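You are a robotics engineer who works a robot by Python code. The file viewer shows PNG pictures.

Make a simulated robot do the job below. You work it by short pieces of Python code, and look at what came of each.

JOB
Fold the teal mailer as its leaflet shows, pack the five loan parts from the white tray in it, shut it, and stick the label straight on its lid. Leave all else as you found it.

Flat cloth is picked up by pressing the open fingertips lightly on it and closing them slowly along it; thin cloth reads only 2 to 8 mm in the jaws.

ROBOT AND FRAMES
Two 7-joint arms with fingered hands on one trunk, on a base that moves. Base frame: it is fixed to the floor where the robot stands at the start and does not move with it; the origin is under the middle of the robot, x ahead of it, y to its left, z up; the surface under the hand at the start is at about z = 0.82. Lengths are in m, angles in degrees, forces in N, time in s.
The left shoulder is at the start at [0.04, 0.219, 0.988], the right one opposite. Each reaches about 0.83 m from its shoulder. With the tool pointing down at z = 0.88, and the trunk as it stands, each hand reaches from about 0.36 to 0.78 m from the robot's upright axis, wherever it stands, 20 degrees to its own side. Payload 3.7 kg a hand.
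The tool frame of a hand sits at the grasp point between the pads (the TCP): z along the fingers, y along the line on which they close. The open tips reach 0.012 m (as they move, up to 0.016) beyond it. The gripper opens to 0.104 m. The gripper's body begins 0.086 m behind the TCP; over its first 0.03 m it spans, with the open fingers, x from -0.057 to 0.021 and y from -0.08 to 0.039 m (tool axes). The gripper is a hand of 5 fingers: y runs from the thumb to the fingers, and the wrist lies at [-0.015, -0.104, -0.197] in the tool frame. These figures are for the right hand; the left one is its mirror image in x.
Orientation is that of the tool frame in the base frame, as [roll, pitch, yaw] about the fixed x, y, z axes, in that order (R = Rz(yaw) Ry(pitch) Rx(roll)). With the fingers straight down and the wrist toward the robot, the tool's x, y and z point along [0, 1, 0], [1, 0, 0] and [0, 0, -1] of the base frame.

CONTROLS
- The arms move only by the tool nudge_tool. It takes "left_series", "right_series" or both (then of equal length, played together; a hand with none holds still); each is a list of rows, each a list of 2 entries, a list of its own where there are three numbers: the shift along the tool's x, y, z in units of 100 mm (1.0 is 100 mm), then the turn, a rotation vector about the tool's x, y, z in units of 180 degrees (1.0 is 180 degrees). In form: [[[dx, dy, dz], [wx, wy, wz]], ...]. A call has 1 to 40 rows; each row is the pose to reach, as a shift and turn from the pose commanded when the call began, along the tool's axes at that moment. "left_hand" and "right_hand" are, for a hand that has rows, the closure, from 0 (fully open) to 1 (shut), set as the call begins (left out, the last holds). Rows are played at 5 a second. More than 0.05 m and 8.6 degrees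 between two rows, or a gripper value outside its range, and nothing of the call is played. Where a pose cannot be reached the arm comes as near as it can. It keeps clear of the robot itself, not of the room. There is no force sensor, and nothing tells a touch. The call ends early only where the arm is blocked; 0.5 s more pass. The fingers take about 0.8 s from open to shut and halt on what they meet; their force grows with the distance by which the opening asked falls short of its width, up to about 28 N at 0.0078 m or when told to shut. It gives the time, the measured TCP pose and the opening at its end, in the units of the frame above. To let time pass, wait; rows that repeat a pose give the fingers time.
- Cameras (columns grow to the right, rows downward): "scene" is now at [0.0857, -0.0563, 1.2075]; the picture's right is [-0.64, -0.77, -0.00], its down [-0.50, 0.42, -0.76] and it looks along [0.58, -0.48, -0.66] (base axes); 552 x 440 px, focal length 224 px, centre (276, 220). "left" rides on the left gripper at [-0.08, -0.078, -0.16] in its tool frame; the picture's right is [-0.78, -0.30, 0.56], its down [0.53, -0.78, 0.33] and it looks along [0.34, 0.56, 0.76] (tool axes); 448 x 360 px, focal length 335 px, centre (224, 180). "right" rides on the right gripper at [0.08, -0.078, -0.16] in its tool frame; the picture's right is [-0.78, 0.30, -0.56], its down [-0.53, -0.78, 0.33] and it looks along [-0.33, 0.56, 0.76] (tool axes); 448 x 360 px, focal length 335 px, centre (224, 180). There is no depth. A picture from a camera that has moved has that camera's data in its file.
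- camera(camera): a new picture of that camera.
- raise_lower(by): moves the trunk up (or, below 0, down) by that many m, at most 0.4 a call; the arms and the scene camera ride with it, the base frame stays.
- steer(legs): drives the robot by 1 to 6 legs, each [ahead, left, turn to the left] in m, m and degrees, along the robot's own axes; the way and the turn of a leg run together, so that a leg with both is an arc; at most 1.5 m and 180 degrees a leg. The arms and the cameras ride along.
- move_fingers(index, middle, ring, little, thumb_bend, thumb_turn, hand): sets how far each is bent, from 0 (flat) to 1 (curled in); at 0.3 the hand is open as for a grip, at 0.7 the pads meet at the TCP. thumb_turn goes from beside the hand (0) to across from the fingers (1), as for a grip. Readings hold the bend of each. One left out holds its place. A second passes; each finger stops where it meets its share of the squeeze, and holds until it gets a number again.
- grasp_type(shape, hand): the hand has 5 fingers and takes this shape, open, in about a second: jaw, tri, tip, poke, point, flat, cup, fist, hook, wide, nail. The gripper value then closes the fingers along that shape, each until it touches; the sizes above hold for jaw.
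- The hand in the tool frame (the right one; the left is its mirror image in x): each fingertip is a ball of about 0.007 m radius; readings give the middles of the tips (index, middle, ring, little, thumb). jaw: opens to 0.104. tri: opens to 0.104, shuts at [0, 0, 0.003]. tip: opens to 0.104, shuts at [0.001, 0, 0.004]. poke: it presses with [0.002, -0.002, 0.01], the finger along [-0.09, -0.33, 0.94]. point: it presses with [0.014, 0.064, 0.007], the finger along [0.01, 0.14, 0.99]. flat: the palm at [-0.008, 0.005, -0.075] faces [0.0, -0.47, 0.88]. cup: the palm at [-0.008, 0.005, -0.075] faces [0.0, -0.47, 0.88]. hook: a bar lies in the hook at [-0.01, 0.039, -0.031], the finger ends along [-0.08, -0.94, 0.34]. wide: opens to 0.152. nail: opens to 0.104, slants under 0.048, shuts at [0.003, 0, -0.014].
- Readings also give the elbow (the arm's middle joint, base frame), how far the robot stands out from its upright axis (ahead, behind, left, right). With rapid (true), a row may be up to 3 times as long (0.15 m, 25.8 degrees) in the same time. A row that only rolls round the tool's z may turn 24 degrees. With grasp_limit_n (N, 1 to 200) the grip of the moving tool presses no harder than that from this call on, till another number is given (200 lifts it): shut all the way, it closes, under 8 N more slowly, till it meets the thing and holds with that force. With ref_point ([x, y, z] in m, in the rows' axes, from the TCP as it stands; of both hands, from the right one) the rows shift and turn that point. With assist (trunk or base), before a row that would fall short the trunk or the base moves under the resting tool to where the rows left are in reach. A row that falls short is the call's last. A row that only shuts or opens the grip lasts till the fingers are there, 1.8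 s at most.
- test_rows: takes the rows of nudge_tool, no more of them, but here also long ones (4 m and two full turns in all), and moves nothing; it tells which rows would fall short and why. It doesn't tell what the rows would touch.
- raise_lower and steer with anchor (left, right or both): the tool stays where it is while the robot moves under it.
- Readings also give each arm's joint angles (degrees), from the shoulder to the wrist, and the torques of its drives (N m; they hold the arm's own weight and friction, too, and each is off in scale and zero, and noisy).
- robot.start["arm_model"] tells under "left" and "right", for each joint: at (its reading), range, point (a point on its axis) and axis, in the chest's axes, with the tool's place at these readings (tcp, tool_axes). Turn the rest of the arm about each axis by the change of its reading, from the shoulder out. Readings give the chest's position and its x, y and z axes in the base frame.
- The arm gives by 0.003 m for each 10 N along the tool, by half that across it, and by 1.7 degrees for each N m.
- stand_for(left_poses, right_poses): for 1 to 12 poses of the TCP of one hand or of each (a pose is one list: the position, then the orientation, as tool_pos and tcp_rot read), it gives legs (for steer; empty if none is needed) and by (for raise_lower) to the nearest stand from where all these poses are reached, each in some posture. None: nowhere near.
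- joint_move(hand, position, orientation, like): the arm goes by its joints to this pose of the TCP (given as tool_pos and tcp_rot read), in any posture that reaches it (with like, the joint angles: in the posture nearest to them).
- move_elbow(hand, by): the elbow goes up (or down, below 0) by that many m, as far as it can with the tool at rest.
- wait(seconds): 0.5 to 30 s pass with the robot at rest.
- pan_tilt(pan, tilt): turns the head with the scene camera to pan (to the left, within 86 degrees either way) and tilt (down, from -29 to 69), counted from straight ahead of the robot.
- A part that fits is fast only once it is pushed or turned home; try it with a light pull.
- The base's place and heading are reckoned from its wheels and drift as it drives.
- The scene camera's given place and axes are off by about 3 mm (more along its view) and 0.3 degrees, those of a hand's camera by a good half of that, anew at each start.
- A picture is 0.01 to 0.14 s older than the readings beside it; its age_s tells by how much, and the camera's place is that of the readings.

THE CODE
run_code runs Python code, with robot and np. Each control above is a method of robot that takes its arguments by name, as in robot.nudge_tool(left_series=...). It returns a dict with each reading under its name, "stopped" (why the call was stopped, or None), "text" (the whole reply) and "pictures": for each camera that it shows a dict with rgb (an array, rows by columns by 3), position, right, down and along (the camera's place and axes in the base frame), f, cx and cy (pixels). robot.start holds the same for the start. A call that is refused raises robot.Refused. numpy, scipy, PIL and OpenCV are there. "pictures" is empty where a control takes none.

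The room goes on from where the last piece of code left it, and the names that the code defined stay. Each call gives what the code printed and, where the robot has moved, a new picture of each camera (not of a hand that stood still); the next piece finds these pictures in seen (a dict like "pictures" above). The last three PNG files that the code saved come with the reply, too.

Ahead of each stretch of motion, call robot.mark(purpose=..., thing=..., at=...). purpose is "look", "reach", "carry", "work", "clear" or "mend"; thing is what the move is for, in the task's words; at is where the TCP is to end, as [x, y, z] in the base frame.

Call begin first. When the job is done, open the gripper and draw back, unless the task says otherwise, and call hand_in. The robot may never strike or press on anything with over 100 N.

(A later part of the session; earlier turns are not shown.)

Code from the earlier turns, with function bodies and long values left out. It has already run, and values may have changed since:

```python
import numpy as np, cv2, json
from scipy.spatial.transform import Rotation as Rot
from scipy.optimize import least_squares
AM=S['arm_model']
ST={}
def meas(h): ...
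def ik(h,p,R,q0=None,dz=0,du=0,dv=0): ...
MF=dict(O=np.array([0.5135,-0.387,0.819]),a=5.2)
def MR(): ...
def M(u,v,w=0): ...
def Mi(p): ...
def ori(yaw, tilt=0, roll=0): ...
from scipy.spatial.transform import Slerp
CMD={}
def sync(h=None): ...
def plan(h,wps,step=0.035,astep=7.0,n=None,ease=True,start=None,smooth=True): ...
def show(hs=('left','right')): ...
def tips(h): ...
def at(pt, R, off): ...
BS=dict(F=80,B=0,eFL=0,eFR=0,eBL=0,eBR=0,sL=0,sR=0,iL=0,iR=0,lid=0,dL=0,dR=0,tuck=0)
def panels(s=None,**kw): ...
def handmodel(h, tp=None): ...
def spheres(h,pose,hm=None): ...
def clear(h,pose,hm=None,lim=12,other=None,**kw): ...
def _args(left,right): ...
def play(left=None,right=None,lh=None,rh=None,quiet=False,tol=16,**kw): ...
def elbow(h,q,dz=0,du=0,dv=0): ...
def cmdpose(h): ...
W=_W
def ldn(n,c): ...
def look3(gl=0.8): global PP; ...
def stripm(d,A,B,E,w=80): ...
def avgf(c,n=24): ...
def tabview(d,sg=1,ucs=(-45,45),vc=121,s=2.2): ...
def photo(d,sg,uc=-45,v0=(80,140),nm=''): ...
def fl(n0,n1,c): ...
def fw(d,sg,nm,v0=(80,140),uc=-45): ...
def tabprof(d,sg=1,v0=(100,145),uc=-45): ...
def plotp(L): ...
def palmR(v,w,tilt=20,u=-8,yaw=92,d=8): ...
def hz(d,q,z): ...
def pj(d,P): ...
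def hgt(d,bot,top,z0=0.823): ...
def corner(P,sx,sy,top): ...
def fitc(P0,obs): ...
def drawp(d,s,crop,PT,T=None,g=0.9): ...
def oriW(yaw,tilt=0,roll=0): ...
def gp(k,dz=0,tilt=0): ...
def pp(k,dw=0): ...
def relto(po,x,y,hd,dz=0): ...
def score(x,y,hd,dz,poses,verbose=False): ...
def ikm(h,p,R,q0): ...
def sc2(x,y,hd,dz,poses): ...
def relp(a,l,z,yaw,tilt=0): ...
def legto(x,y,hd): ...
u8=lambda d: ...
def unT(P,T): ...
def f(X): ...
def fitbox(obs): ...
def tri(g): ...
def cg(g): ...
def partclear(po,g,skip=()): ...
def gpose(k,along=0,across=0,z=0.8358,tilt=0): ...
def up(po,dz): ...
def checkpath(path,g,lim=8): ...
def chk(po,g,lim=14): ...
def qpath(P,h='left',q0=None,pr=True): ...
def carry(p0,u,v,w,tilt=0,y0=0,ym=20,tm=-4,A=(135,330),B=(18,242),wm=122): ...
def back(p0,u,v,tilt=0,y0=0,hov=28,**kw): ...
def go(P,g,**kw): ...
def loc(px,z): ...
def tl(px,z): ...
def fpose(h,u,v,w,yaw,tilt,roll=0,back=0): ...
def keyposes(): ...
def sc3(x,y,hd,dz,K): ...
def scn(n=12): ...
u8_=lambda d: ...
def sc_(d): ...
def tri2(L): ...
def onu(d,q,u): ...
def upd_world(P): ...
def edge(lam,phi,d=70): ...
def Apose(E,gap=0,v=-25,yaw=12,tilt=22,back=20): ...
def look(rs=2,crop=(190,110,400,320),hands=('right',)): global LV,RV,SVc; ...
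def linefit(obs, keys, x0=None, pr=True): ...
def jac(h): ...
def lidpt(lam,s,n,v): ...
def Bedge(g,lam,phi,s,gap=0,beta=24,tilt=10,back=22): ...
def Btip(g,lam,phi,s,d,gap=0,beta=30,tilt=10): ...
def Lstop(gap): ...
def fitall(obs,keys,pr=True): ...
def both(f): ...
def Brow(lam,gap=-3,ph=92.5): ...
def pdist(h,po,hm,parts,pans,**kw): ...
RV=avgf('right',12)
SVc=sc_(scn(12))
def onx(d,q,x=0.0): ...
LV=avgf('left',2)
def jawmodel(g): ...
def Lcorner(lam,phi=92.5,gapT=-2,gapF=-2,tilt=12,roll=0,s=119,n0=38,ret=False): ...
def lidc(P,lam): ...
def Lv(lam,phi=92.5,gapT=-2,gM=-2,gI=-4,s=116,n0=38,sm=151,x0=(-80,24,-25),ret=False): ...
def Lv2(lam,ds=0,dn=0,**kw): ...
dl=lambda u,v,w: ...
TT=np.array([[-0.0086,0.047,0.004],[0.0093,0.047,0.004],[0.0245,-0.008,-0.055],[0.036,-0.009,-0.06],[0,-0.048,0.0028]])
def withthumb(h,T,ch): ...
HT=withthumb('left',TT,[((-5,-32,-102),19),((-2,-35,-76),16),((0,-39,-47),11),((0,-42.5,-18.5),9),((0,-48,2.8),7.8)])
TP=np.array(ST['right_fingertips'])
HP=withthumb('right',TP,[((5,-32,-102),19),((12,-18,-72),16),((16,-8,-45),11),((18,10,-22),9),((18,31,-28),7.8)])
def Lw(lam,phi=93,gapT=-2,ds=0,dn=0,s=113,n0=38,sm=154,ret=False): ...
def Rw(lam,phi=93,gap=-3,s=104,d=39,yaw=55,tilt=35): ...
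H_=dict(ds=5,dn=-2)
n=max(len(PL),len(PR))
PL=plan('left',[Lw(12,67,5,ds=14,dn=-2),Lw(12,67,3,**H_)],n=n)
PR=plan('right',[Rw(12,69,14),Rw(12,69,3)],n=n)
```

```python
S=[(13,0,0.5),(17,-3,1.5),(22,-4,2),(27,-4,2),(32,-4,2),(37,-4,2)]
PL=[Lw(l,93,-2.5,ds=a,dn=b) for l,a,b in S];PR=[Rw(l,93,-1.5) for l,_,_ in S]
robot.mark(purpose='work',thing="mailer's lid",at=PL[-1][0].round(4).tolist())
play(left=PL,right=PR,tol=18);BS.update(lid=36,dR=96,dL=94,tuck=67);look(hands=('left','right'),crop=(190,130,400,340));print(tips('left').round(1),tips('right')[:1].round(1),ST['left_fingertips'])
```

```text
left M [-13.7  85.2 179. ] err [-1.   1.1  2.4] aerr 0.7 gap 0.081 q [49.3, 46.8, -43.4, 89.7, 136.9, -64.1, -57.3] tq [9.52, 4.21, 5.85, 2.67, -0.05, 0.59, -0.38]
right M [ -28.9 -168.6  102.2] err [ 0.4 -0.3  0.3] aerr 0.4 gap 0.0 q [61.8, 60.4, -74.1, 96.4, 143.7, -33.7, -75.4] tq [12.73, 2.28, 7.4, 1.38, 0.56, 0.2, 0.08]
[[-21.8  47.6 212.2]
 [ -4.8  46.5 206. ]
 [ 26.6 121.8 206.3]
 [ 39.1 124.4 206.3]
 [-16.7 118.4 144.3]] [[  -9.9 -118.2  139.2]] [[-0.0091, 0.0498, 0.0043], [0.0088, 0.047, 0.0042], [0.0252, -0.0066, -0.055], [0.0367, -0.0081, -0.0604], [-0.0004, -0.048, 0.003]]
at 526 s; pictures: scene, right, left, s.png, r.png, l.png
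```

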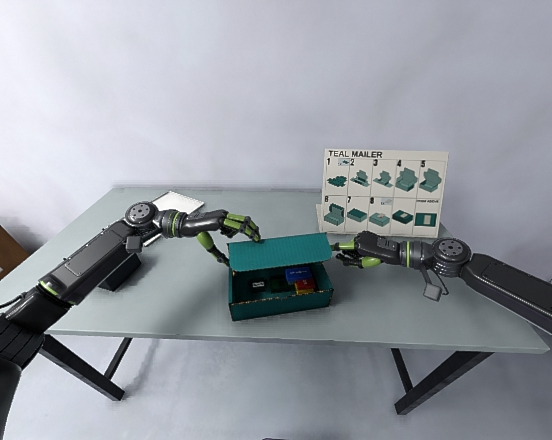

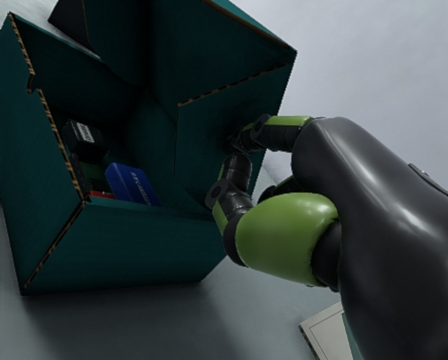

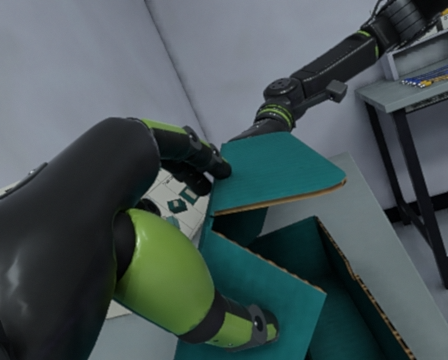

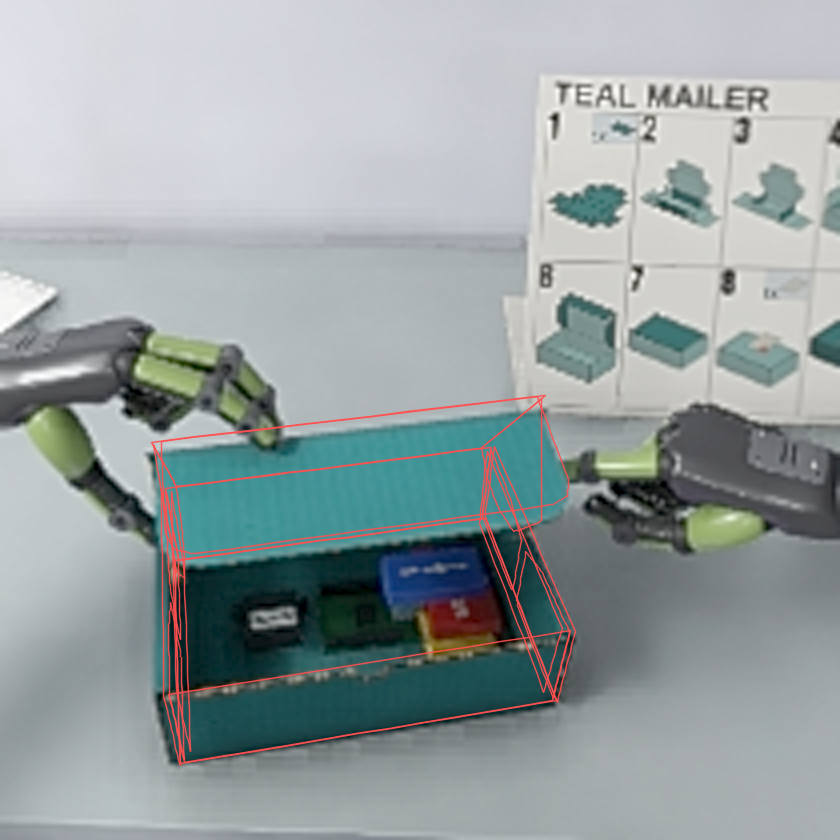

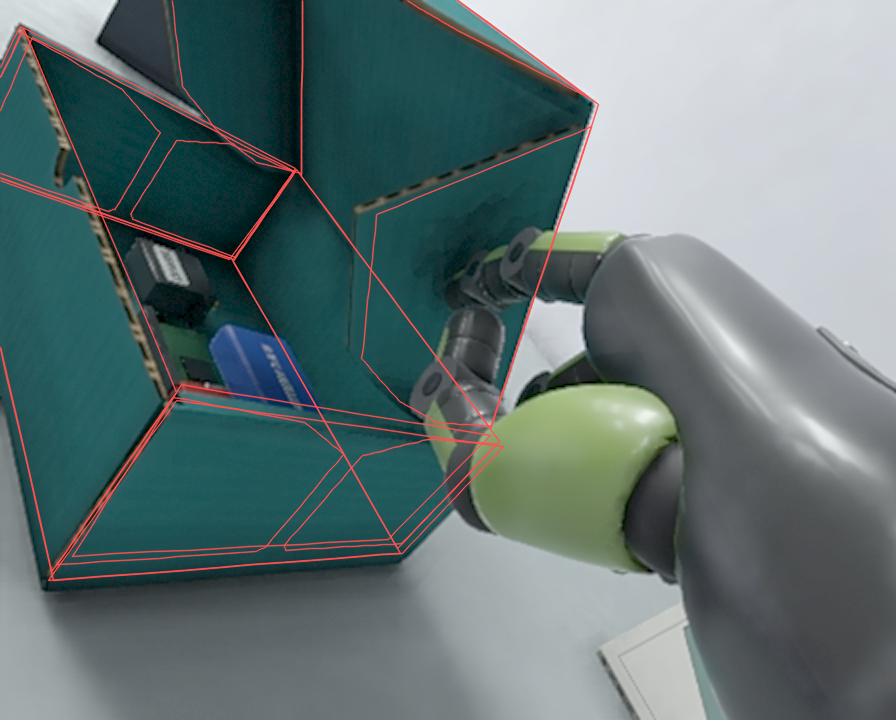

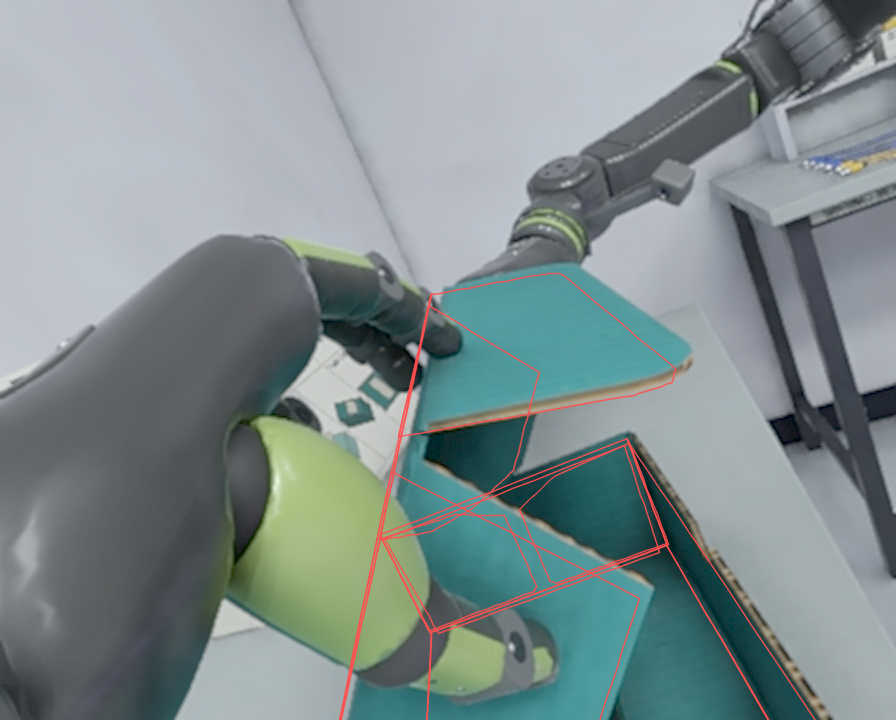

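```python
S=[(42,-3,1),(47,-3,0.5),(52,-3,0.5),(57,-3,0.5)]
PL=[Lw(l,93,-2,ds=a,dn=b) for l,a,b in S];PR=[Rw(l,93,0) for l,_,_ in S]
play(left=PL,right=PR,tol=18);BS.update(lid=58,dR=96,dL=94,tuck=65);look(hands=('left','right'),crop=(190,150,400,360));print(tips('left').round(1),tips('right')[:1].round(1),ST['left_fingertips'])
```

```text
left M [-42.9  84.5 142.5] err [-2.8 -0.1  2.4] aerr 0.6 gap 0.0785 q [39.5, 51.2, -40.0, 102.6, 129.4, -55.7, -72.3] tq [8.94, 6.01, 6.31, 3.12, 0.13, 0.54, -0.16]
right M [ -44.8 -171.9   64.8] err [-0.9 -2.2 -1.3] aerr 0.5 gap 0.0 q [52.3, 60.3, -68.6, 96.3, 142.8, -33.7, -80.2] tq [12.21, 3.78, 7.02, 2.53, 0.65, 0.02, 0.07]
[[-60.8  49.5 168.8]
 [-43.5  45.9 170.9]
 [-14.4 121.2 181.8]
 [ -2.6 123.9 185.9]
 [-33.  117.9 107.5]] [[ -26.5 -122.7  100. ]] [[-0.009, 0.0463, 0.0042], [0.0088, 0.047, 0.0042], [0.0252, -0.0066, -0.055], [0.0367, -0.0081, -0.0604], [0.0007, -0.0492, 0.0038]]
at 528 s; pictures: scene, right, left, s.png, r.png, l.png
```

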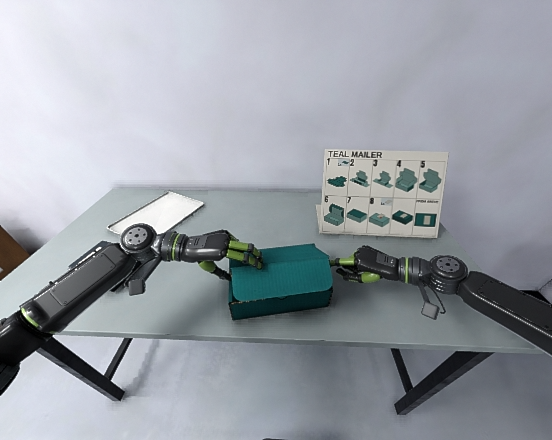

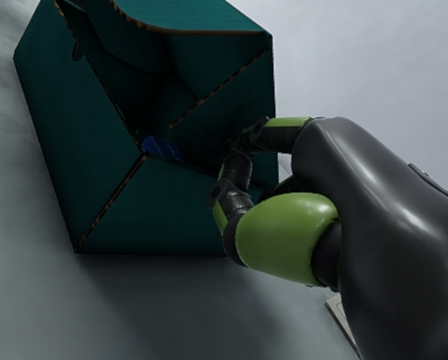

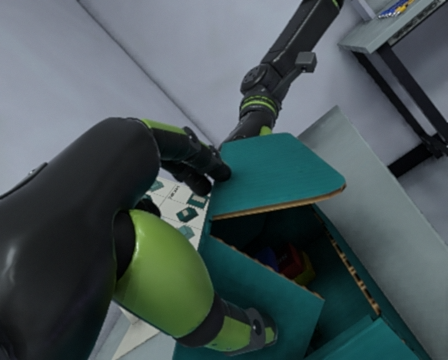

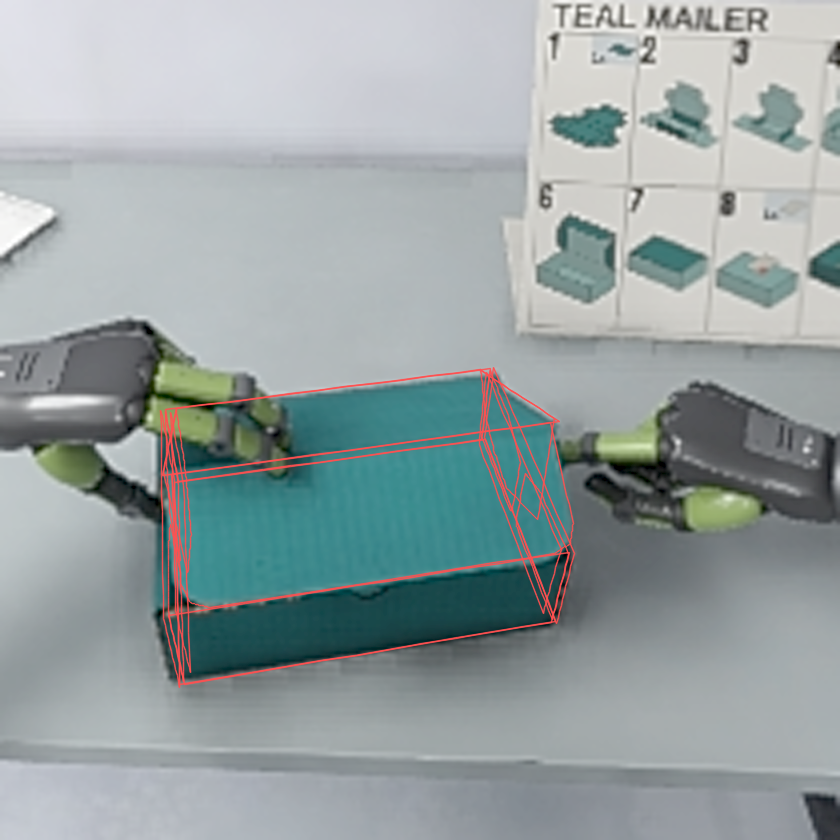

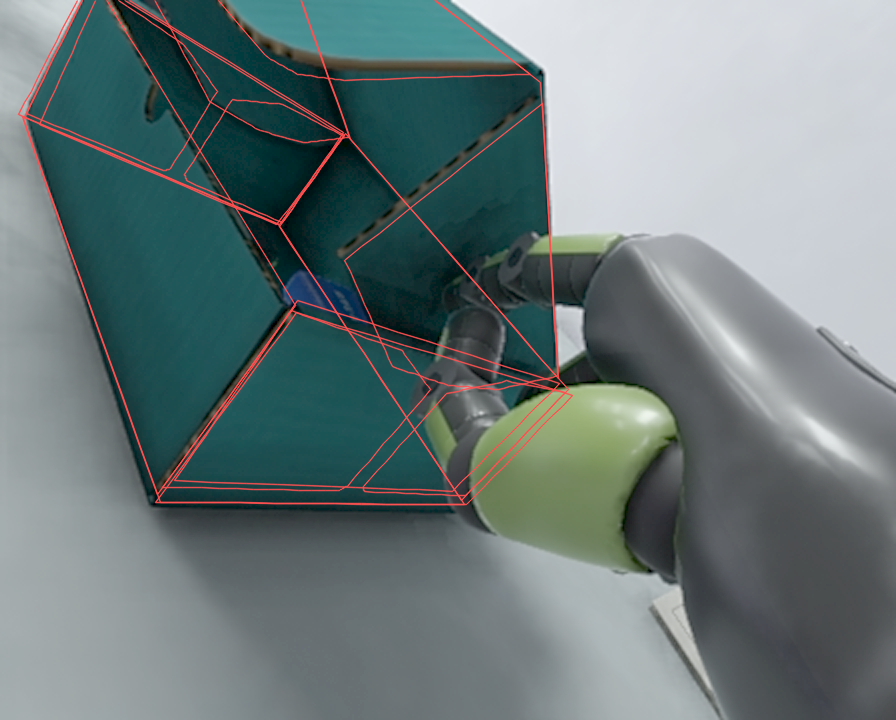

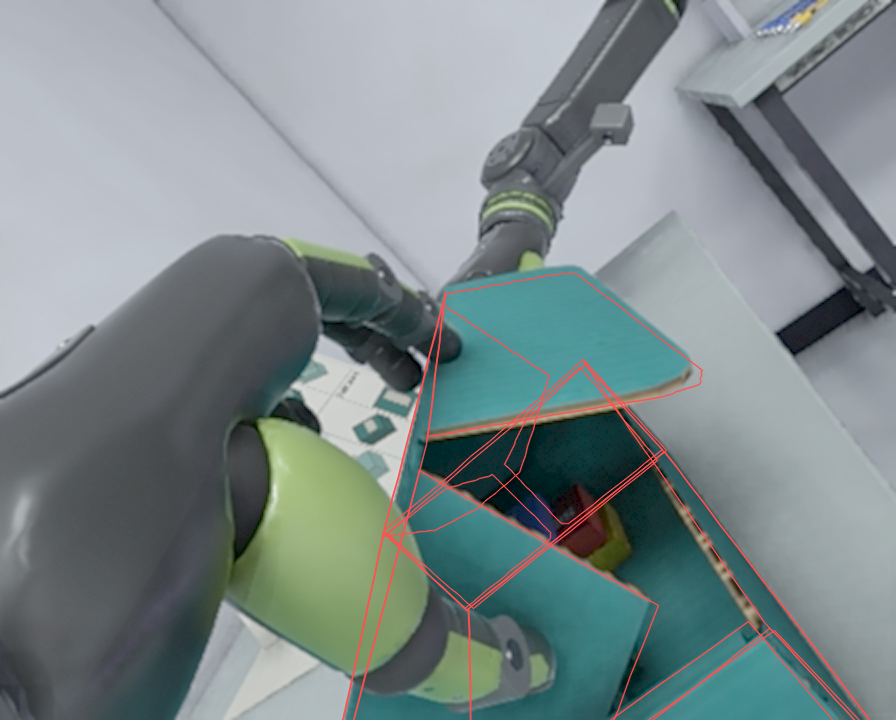

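```python
import inspect
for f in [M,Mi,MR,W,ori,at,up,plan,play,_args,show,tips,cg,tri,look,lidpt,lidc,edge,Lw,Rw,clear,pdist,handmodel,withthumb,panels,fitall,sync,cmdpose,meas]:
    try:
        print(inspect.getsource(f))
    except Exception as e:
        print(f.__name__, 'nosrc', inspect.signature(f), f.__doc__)
print(BS, MF)
```

```text
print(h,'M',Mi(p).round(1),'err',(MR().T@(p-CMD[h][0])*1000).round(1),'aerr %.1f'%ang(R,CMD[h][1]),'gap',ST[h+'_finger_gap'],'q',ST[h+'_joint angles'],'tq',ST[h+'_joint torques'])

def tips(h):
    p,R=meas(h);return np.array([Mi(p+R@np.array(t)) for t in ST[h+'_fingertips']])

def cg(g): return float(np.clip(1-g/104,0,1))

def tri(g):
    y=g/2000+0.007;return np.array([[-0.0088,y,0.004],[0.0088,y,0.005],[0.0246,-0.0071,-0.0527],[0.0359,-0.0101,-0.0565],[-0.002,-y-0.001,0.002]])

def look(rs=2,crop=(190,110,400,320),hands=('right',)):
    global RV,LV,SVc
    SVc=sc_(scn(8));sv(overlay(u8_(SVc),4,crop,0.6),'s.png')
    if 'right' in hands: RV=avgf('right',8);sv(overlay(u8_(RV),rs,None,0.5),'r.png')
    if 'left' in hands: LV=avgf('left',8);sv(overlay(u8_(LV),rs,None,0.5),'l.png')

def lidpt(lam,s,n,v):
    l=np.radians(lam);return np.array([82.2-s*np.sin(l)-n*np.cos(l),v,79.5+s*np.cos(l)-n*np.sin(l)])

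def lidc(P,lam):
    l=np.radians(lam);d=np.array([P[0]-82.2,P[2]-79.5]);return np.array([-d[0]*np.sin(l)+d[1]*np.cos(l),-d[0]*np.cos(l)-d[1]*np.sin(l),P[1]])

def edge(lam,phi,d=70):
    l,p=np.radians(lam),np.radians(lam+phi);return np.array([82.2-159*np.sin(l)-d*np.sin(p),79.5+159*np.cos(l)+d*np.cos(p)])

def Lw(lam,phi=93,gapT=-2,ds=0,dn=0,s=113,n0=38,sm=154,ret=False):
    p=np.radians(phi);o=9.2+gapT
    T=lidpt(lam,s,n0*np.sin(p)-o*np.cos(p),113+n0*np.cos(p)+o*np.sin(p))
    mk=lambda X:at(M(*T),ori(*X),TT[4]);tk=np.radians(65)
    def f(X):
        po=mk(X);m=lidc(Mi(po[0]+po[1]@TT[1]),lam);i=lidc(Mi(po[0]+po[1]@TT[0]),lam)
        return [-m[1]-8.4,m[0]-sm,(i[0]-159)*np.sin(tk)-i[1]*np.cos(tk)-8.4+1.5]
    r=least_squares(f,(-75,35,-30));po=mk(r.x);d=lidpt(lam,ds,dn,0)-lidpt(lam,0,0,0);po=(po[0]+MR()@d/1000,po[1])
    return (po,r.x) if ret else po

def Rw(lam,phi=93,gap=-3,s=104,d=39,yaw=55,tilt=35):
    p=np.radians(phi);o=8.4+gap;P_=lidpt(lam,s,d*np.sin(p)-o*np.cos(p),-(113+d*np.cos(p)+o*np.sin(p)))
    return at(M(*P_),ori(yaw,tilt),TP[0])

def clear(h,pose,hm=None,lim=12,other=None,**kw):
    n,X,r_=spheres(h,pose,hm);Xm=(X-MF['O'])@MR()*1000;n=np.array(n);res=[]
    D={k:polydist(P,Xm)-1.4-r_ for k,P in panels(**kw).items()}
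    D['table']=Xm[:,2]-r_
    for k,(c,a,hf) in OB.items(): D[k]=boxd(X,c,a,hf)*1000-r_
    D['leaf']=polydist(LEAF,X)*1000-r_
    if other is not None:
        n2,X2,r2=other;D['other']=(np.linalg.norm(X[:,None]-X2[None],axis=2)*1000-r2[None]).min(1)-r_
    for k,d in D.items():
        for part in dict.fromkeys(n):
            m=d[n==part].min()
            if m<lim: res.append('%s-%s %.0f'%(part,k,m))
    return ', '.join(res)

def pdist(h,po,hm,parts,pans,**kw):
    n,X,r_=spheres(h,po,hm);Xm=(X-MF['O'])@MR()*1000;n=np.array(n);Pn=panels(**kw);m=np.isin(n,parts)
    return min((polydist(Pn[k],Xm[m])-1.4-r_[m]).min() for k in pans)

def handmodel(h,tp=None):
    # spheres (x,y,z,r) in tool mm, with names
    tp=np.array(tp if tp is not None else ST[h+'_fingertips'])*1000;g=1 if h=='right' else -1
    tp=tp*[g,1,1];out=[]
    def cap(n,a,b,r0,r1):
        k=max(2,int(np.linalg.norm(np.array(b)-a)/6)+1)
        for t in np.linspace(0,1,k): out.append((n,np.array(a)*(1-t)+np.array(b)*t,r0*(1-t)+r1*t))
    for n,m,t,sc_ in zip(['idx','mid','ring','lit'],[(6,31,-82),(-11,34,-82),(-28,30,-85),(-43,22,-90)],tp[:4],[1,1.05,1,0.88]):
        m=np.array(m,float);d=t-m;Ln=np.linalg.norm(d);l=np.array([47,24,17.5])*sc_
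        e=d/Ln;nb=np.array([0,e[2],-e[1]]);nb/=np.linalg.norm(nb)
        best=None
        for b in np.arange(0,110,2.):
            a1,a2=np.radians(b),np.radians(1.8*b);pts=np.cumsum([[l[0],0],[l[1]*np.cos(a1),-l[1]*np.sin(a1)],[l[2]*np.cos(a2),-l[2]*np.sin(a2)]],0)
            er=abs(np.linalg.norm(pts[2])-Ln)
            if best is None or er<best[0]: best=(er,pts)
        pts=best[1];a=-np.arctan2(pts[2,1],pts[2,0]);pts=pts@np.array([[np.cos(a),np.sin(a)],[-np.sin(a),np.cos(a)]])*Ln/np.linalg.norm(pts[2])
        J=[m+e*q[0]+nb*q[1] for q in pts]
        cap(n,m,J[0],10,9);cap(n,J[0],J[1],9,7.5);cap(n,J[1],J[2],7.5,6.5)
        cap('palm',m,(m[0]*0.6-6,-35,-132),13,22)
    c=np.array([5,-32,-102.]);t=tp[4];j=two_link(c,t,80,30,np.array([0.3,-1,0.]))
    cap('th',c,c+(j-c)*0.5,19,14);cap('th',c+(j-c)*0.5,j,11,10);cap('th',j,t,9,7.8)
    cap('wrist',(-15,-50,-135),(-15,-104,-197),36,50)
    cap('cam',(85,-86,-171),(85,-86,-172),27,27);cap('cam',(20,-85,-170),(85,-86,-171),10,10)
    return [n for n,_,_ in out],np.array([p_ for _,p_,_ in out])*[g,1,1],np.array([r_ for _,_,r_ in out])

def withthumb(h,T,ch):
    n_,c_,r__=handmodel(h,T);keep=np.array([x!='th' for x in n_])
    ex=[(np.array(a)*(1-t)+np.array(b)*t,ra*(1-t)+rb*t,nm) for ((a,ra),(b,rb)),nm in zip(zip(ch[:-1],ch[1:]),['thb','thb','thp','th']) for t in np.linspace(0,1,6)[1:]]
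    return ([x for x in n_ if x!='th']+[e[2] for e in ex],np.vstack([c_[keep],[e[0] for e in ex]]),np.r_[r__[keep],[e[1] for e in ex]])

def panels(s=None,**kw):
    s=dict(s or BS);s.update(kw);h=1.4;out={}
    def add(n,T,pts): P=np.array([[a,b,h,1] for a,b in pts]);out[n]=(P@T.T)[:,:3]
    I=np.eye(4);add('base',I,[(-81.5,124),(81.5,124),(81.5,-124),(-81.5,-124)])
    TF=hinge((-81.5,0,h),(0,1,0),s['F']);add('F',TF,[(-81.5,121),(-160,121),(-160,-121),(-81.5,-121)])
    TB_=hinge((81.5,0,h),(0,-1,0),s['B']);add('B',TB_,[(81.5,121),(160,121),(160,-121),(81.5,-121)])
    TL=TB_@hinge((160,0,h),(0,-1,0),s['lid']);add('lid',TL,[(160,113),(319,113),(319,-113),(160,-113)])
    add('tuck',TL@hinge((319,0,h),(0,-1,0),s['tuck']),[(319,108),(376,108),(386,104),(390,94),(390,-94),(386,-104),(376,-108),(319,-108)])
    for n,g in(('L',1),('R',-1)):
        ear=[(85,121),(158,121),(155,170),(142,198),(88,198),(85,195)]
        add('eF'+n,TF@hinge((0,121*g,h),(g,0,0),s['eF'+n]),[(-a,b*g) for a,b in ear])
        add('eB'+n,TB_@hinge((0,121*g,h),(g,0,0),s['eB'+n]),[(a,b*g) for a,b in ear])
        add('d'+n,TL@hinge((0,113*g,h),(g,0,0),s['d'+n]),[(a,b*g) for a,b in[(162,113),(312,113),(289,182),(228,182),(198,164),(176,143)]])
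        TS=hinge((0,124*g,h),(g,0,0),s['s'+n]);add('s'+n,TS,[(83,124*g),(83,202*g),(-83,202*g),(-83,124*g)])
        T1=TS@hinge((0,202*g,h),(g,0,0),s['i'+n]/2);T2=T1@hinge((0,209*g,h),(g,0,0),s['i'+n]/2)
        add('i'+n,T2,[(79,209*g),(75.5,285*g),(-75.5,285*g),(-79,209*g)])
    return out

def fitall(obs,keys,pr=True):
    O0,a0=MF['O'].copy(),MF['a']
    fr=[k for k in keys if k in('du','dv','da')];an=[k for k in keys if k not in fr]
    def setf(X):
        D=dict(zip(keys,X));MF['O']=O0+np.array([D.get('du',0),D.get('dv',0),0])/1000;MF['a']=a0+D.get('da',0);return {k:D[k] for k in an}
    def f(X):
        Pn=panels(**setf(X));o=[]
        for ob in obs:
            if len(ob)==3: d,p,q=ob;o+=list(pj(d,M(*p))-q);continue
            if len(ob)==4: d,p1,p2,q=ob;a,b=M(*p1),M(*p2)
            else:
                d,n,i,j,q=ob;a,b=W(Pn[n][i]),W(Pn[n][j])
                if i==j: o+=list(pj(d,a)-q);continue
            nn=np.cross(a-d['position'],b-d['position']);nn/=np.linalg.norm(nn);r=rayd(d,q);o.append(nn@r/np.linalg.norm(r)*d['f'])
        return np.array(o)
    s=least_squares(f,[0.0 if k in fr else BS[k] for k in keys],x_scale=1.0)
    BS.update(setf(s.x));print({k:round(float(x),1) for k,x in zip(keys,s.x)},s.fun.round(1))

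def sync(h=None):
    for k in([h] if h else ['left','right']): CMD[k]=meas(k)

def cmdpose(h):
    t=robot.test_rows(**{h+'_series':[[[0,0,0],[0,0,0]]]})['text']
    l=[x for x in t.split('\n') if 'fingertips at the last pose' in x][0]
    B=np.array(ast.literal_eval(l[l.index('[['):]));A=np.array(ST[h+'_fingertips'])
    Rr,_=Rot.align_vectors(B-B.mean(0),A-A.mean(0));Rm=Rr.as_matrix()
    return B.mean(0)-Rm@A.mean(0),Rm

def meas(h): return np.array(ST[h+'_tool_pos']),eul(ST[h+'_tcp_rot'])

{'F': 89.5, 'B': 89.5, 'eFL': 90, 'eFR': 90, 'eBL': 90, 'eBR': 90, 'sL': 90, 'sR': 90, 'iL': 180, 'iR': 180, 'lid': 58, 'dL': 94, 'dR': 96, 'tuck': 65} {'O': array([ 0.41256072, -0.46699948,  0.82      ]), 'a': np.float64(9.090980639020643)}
at 528 s; pictures: none, as the robot has not moved
```

```python
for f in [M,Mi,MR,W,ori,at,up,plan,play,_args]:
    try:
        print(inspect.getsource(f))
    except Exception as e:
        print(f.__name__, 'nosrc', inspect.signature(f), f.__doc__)
look(hands=('right','left'))
show('left');show('right');print(tips('left').round(0),tips('right').round(0))
```

```text
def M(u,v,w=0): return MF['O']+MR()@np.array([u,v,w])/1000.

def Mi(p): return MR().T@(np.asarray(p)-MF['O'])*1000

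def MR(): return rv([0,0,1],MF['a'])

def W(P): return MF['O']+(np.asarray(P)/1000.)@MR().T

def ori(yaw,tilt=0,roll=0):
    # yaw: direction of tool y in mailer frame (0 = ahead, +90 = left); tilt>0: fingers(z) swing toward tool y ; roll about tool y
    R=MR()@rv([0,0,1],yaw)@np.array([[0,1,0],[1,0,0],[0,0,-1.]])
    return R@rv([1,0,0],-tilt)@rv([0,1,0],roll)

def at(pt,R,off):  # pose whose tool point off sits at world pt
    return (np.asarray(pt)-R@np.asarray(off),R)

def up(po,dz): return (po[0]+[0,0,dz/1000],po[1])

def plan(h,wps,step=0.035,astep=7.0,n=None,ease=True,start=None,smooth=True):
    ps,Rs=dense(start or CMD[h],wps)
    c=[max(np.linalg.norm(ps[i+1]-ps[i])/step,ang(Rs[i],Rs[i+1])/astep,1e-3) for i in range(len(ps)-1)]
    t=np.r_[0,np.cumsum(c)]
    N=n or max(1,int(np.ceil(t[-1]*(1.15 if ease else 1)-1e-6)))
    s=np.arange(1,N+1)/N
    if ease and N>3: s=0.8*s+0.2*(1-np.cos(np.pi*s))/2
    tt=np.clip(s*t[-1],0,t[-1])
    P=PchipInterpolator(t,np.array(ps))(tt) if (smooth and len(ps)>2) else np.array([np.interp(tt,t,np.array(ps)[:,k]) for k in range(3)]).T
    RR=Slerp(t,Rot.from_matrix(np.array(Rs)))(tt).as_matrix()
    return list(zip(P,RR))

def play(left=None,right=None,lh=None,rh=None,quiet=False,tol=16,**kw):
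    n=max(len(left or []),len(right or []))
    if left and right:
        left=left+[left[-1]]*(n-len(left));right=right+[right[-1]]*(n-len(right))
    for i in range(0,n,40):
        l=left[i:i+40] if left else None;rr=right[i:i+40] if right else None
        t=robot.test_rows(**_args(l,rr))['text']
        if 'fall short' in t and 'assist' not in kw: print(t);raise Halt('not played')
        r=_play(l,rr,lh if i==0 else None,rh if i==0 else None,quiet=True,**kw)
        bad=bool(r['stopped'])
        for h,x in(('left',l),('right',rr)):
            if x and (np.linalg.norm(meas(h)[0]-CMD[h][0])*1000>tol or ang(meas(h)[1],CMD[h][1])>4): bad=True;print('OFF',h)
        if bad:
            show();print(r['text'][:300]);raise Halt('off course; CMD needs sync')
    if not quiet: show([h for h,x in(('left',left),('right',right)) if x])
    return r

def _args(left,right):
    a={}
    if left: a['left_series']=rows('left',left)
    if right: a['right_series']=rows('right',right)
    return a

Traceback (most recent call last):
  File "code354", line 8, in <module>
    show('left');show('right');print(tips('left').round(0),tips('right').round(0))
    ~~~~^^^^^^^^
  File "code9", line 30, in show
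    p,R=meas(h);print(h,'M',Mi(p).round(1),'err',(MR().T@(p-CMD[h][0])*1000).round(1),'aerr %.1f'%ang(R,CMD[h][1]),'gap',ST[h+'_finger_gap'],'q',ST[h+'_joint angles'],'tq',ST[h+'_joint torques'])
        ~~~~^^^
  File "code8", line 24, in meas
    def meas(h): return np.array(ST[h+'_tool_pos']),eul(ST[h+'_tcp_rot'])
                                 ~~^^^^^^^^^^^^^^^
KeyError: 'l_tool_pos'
at 528 s; pictures: s.png, r.png, l.png
```

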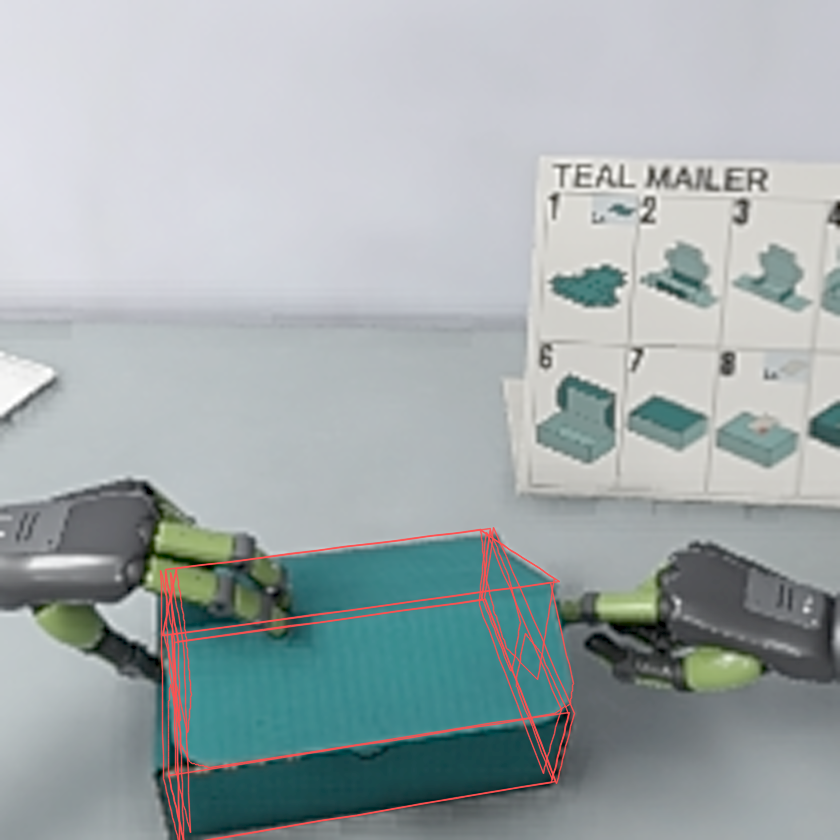

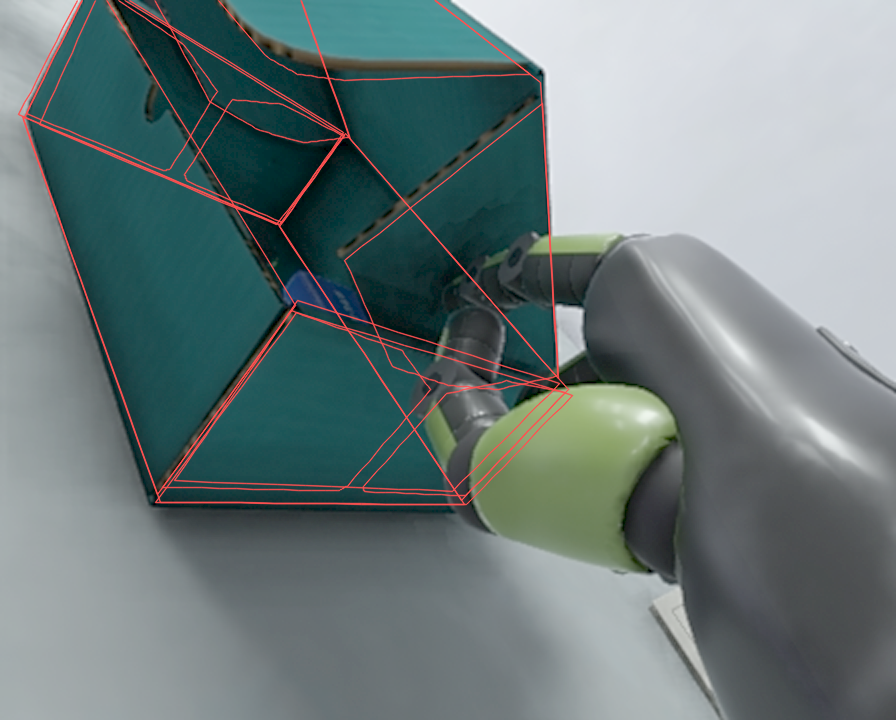

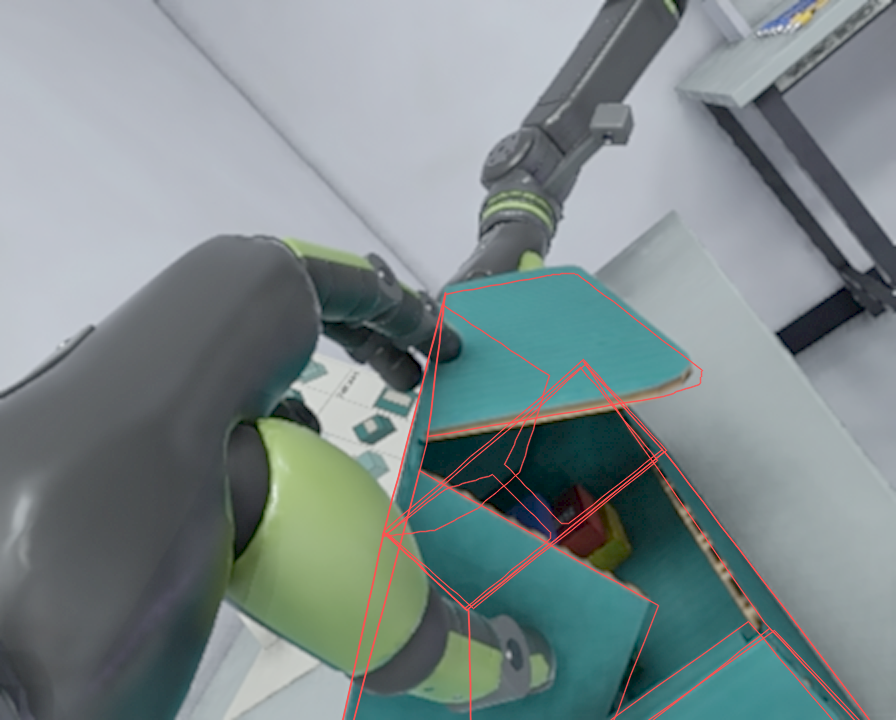

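```python
show(['left','right']);print(tips('left').round(0),tips('right').round(0))
import inspect
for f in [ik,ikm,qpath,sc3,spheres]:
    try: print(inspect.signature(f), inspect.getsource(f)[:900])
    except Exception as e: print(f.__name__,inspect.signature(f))
def tpt(lam,phi,d,o,v):
    l,p=np.radians(lam),np.radians(lam+phi)
    return np.array([82.2-159*np.sin(l)-d*np.sin(p)+o*np.cos(p),v,79.5+159*np.cos(l)+d*np.cos(p)+o*np.sin(p)])
def Rt(lam,phi,d=45,gap=0,v=0,yaw=40,tilt=40,roll=0): return at(M(*tpt(lam,phi,d,8.4+gap,v)),ori(yaw,tilt,roll),TP[0])
for lam,phi in[(58,65),(58,85),(60,105),(64,105),(70,98)]:
    print(lam,phi,tpt(lam,phi,45,8.4,0).round(1),edge(lam,phi).round(1),clear('right',Rt(lam,phi),HP,lid=lam,tuck=phi))
```

```text
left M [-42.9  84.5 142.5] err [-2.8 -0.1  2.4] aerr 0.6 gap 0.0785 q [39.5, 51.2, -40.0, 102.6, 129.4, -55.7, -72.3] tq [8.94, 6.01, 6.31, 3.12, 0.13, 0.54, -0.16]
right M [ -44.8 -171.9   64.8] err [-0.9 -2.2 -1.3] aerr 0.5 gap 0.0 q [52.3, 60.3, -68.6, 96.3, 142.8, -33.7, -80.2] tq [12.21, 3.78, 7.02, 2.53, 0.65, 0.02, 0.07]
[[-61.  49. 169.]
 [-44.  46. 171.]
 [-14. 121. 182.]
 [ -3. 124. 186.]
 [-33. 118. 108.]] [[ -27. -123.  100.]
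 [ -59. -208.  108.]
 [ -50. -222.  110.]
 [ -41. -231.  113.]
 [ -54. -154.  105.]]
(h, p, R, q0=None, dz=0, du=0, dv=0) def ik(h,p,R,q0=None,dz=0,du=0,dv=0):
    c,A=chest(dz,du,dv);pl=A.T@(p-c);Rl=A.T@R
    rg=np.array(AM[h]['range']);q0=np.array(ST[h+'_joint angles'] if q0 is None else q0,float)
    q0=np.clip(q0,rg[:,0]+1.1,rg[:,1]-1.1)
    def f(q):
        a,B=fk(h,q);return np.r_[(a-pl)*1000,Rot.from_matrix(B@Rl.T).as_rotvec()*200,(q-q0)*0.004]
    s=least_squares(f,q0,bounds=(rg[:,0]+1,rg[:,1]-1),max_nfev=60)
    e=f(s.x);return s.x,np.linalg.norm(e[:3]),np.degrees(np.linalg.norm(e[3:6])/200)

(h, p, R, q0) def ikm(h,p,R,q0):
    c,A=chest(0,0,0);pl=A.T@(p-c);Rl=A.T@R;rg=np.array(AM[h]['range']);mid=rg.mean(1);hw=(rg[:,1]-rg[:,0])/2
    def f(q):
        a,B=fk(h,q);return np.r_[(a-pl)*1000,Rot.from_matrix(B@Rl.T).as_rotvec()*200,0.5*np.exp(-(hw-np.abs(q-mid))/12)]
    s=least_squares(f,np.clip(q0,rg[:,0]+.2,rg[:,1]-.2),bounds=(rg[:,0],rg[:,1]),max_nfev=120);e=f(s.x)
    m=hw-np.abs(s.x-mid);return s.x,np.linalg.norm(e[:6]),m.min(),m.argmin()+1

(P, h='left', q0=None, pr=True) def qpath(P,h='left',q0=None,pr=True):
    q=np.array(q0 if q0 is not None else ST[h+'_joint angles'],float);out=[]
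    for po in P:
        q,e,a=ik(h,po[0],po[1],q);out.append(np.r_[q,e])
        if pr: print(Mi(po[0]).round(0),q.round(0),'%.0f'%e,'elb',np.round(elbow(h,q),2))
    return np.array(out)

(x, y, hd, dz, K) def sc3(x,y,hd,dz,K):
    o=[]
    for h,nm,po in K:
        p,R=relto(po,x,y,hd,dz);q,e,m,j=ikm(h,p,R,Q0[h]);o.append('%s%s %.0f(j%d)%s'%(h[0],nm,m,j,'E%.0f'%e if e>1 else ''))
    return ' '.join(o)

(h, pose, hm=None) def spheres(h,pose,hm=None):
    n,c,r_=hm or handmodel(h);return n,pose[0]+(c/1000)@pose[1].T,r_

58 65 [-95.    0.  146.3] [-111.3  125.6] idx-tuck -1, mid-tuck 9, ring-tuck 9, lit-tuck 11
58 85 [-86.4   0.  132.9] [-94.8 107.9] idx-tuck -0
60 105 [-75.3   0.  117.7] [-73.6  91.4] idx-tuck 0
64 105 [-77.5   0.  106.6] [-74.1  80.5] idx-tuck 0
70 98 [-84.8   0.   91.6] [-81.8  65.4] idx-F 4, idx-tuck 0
at 528 s; pictures: none, as the robot has not moved
```

```python
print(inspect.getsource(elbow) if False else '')
T104=tri(104)
# thumb chain of model HT is for g=80; build model for full opening
H104=handmodel('left',T104)
def Lb(lam,v=20,yaw=0,roll=0,w=62,gapB=0,gapT=0,ret=False):
    def mk(t):
        R=ori(yaw,t,roll);po=at(M(90.5+gapB,v,w),R,(T104[0]+T104[1])/2)
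        du=min(Mi(po[0]+R@T104[i])[0] for i in(0,1))-(90.5+gapB)
        return (po[0]-MR()@np.array([du,0,0])/1000,R)
    f=lambda X:[-lidc(Mi(mk(X[0])[0]+mk(X[0])[1]@T104[4]),lam)[1]-9.2-gapT]
    r=least_squares(f,[-35.]);po=mk(r.x[0])
    return (po,r.x[0],lidc(Mi(po[0]+po[1]@T104[4]),lam).round(0)) if ret else po
qL=np.array(ST['left_joint angles']);qR=np.array(ST['right_joint angles'])
for yaw in(-45,-30,-15,0):
  for roll in(-15,0,15):
    po,t,lc=Lb(58,20,yaw,roll,ret=True);q,e,m,j=ikm('left',po[0],po[1],qL)
    print(yaw,roll,'tilt %.0f'%t,lc,q.round(0),'e%.1f m%.0f j%d'%(e,m,j),clear('left',po,H104,other=spheres('right',Rt(60,105),HP),lid=58,tuck=105))
for yaw in(20,40,55):
  for tilt in(25,40):
    po=Rt(60,105,yaw=yaw,tilt=tilt);q,e,m,j=ikm('right',po[0],po[1],qR)
    print(yaw,tilt,q.round(0),'e%.1f m%.0f j%d'%(e,m,j),'|',clear('right',Rt(58,65,yaw=yaw,tilt=tilt),HP,other=spheres('left',meas('left'),HT),lid=58,tuck=65),'|',clear('right',Rt(69,100,yaw=yaw,tilt=tilt),HP,lid=69,tuck=100))
```

```text
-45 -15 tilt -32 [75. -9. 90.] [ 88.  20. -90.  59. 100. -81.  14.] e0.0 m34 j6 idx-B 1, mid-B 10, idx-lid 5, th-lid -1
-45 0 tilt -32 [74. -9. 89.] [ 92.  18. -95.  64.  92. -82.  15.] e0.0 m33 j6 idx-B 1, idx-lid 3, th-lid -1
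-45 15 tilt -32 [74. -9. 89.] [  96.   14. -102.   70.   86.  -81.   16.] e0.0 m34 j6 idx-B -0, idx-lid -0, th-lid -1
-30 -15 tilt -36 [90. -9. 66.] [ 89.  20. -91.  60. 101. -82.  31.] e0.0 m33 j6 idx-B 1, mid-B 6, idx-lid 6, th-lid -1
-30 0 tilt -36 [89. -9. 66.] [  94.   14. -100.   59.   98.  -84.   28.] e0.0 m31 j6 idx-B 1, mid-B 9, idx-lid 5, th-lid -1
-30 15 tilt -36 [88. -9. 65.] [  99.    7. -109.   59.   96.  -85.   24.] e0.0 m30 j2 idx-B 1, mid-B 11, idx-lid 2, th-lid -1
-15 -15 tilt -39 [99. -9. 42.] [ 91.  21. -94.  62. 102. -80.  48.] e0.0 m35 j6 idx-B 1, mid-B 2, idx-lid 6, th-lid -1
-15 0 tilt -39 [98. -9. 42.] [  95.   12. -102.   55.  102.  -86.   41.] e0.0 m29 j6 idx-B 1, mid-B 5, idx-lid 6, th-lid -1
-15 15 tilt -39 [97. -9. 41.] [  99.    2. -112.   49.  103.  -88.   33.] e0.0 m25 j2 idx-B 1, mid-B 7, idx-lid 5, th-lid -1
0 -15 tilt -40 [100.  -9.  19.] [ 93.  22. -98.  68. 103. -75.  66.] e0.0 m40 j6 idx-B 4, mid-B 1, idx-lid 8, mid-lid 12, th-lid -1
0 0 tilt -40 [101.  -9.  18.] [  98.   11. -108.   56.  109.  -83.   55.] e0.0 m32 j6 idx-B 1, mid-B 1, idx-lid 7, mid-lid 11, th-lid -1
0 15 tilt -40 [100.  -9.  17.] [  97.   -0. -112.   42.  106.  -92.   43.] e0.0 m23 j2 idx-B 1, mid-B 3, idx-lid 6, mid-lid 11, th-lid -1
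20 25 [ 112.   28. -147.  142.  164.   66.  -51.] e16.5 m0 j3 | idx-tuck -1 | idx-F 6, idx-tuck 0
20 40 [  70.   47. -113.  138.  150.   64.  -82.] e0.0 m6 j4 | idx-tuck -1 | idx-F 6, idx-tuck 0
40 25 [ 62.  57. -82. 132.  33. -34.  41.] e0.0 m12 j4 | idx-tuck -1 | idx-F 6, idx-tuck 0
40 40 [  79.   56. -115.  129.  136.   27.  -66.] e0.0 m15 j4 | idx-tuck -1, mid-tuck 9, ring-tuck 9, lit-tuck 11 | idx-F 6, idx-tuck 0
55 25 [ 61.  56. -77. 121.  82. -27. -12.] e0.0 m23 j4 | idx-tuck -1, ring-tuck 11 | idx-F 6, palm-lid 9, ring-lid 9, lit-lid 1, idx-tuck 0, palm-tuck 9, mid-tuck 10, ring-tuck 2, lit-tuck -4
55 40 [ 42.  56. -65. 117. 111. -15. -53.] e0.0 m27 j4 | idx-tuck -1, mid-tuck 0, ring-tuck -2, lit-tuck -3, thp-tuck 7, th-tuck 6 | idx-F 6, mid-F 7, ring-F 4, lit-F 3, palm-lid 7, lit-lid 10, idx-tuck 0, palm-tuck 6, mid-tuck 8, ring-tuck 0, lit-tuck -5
at 528 s; pictures: none, as the robot has not moved
```

```python
print(AM['right']['range'],AM['left']['range'])
def rpath(yaw,tilt,roll,v,d=45):
    p0=CMD['right'];Rf=ori(yaw,tilt,roll)
    w1=Rw(57,93,14)
    Rm=Slerp([0,1],Rot.from_matrix([p0[1],Rf]))([0.4,0.75]).as_matrix()
    w2=at(M(-80,-148,135),Rm[0],TP[0])
    w3=at(M(-112,-95,168),Rm[1],TP[0])
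    w4=Rt(58,65,d,10,v-12,yaw,tilt,roll)
    w5=Rt(58,65,d,0,v,yaw,tilt,roll)
    return [w1,w2,w3,w4,w5]
for yaw,tilt,roll in[(40,40,0),(45,30,-15),(50,35,-20),(55,35,-30),(45,30,15),(35,30,0),(40,35,-20),(60,30,-30)]:
    v=-5
    P=plan('right',rpath(yaw,tilt,roll,v))+[Rt(l,p,45,0,v,yaw,tilt,roll) for l,p in[(58,85),(60,105),(64,105),(69,100)]]
    Q=qpath(P,'right',pr=False)
    print((yaw,tilt,roll),Q[-5].round(0),Q[-3].round(0),Q[-1].round(0),'maxstep',np.abs(np.diff(Q[:,:7],axis=0)).max().round(0))
    print('    ',clear('right',P[-5],HP,lim=9,other=spheres('left',meas('left'),HT),lid=58,tuck=65),'|',clear('right',P[-1],HP,lim=9,lid=69,tuck=100))
```

```text
[[-66.0, 170.0], [-23.0, 147.0], [-147.0, 147.0], [2.0, 144.0], [-164.0, 164.0], [-115.0, 115.0], [-172.0, 172.0]] [[-66.0, 170.0], [-23.0, 147.0], [-147.0, 147.0], [2.0, 144.0], [-164.0, 164.0], [-115.0, 115.0], [-172.0, 172.0]]
(40, 40, 0) [  69.   63. -100.  135.  155.   22.  -87.    0.] [ 63.  60. -97. 128. 148.  20. -84.   0.] [ 55.  59. -94. 127. 141.  19. -81.   0.] maxstep 21.0
     idx-tuck -1, ring-tuck 9 | idx-F 6, idx-tuck 0
(45, 30, -15) [ 45.  58. -66. 142.  17. -44.  37.   0.] [ 43.  55. -68. 136.  14. -39.  36.   0.] [ 38.  55. -68. 135.   8. -37.  37.   0.] maxstep 47.0
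     idx-tuck -1 | idx-F 6, idx-tuck 0
(50, 35, -20) [ 19.  50. -41. 140.  24. -39.  12.   0.] [ 18.  48. -43. 134.  23. -34.   9.   0.] [ 14.  48. -44. 132.  20. -30.   8.   0.] maxstep 48.0
     idx-tuck -1 | idx-F 6, idx-tuck 0
(55, 35, -30) [  78.   59. -111.  141.  155.   42. -108.    0.] [  74.   56. -110.  135.  149.   40. -105.    0.] [  69.   56. -110.  133.  143.   40. -102.    0.] maxstep 42.0
     idx-tuck -1 | idx-F 6, idx-tuck 0
(45, 30, 15) [ 71.  62. -91. 123. 106. -15. -21.   0.] [ 65.  58. -87. 117. 111. -15. -30.   0.] [ 60.  58. -86. 117. 112. -14. -35.   0.] maxstep 11.0
     idx-tuck -1, mid-tuck 5, ring-tuck -0, lit-tuck -2 | idx-F 6, ring-F 6, lit-F 5, palm-lid -2, ring-lid 7, lit-lid 1, idx-tuck 0, palm-tuck -3, ring-tuck 2, lit-tuck -5, palm-dR 4, lit-dR 7
(35, 30, 0) [ 37.  56. -56. 141.  27. -43.  38.   0.] [ 36.  54. -58. 135.  25. -38.  36.   0.] [ 31.  54. -59. 134.  20. -36.  36.   0.] maxstep 41.0
     idx-tuck -1 | idx-F 6, idx-tuck 0
(40, 35, -20) [ 108.   36. -146.  143.  151.   67.  -71.   10.] [ 103.   33. -145.  139.  150.   69.  -71.    0.] [  98.   33. -146.  137.  146.   71.  -72.    0.] maxstep 50.0
     idx-tuck -1 | idx-F 6, idx-tuck 0
(60, 30, -30) [ 28.  54. -48. 140.  27. -38.   6.   0.] [ 27.  51. -50. 134.  25. -33.   3.   0.] [ 22.  51. -50. 132.  21. -30.   3.   0.] maxstep 44.0
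     idx-tuck -1 | idx-F 6, idx-tuck 0
at 528 s; pictures: none, as the robot has not moved
```

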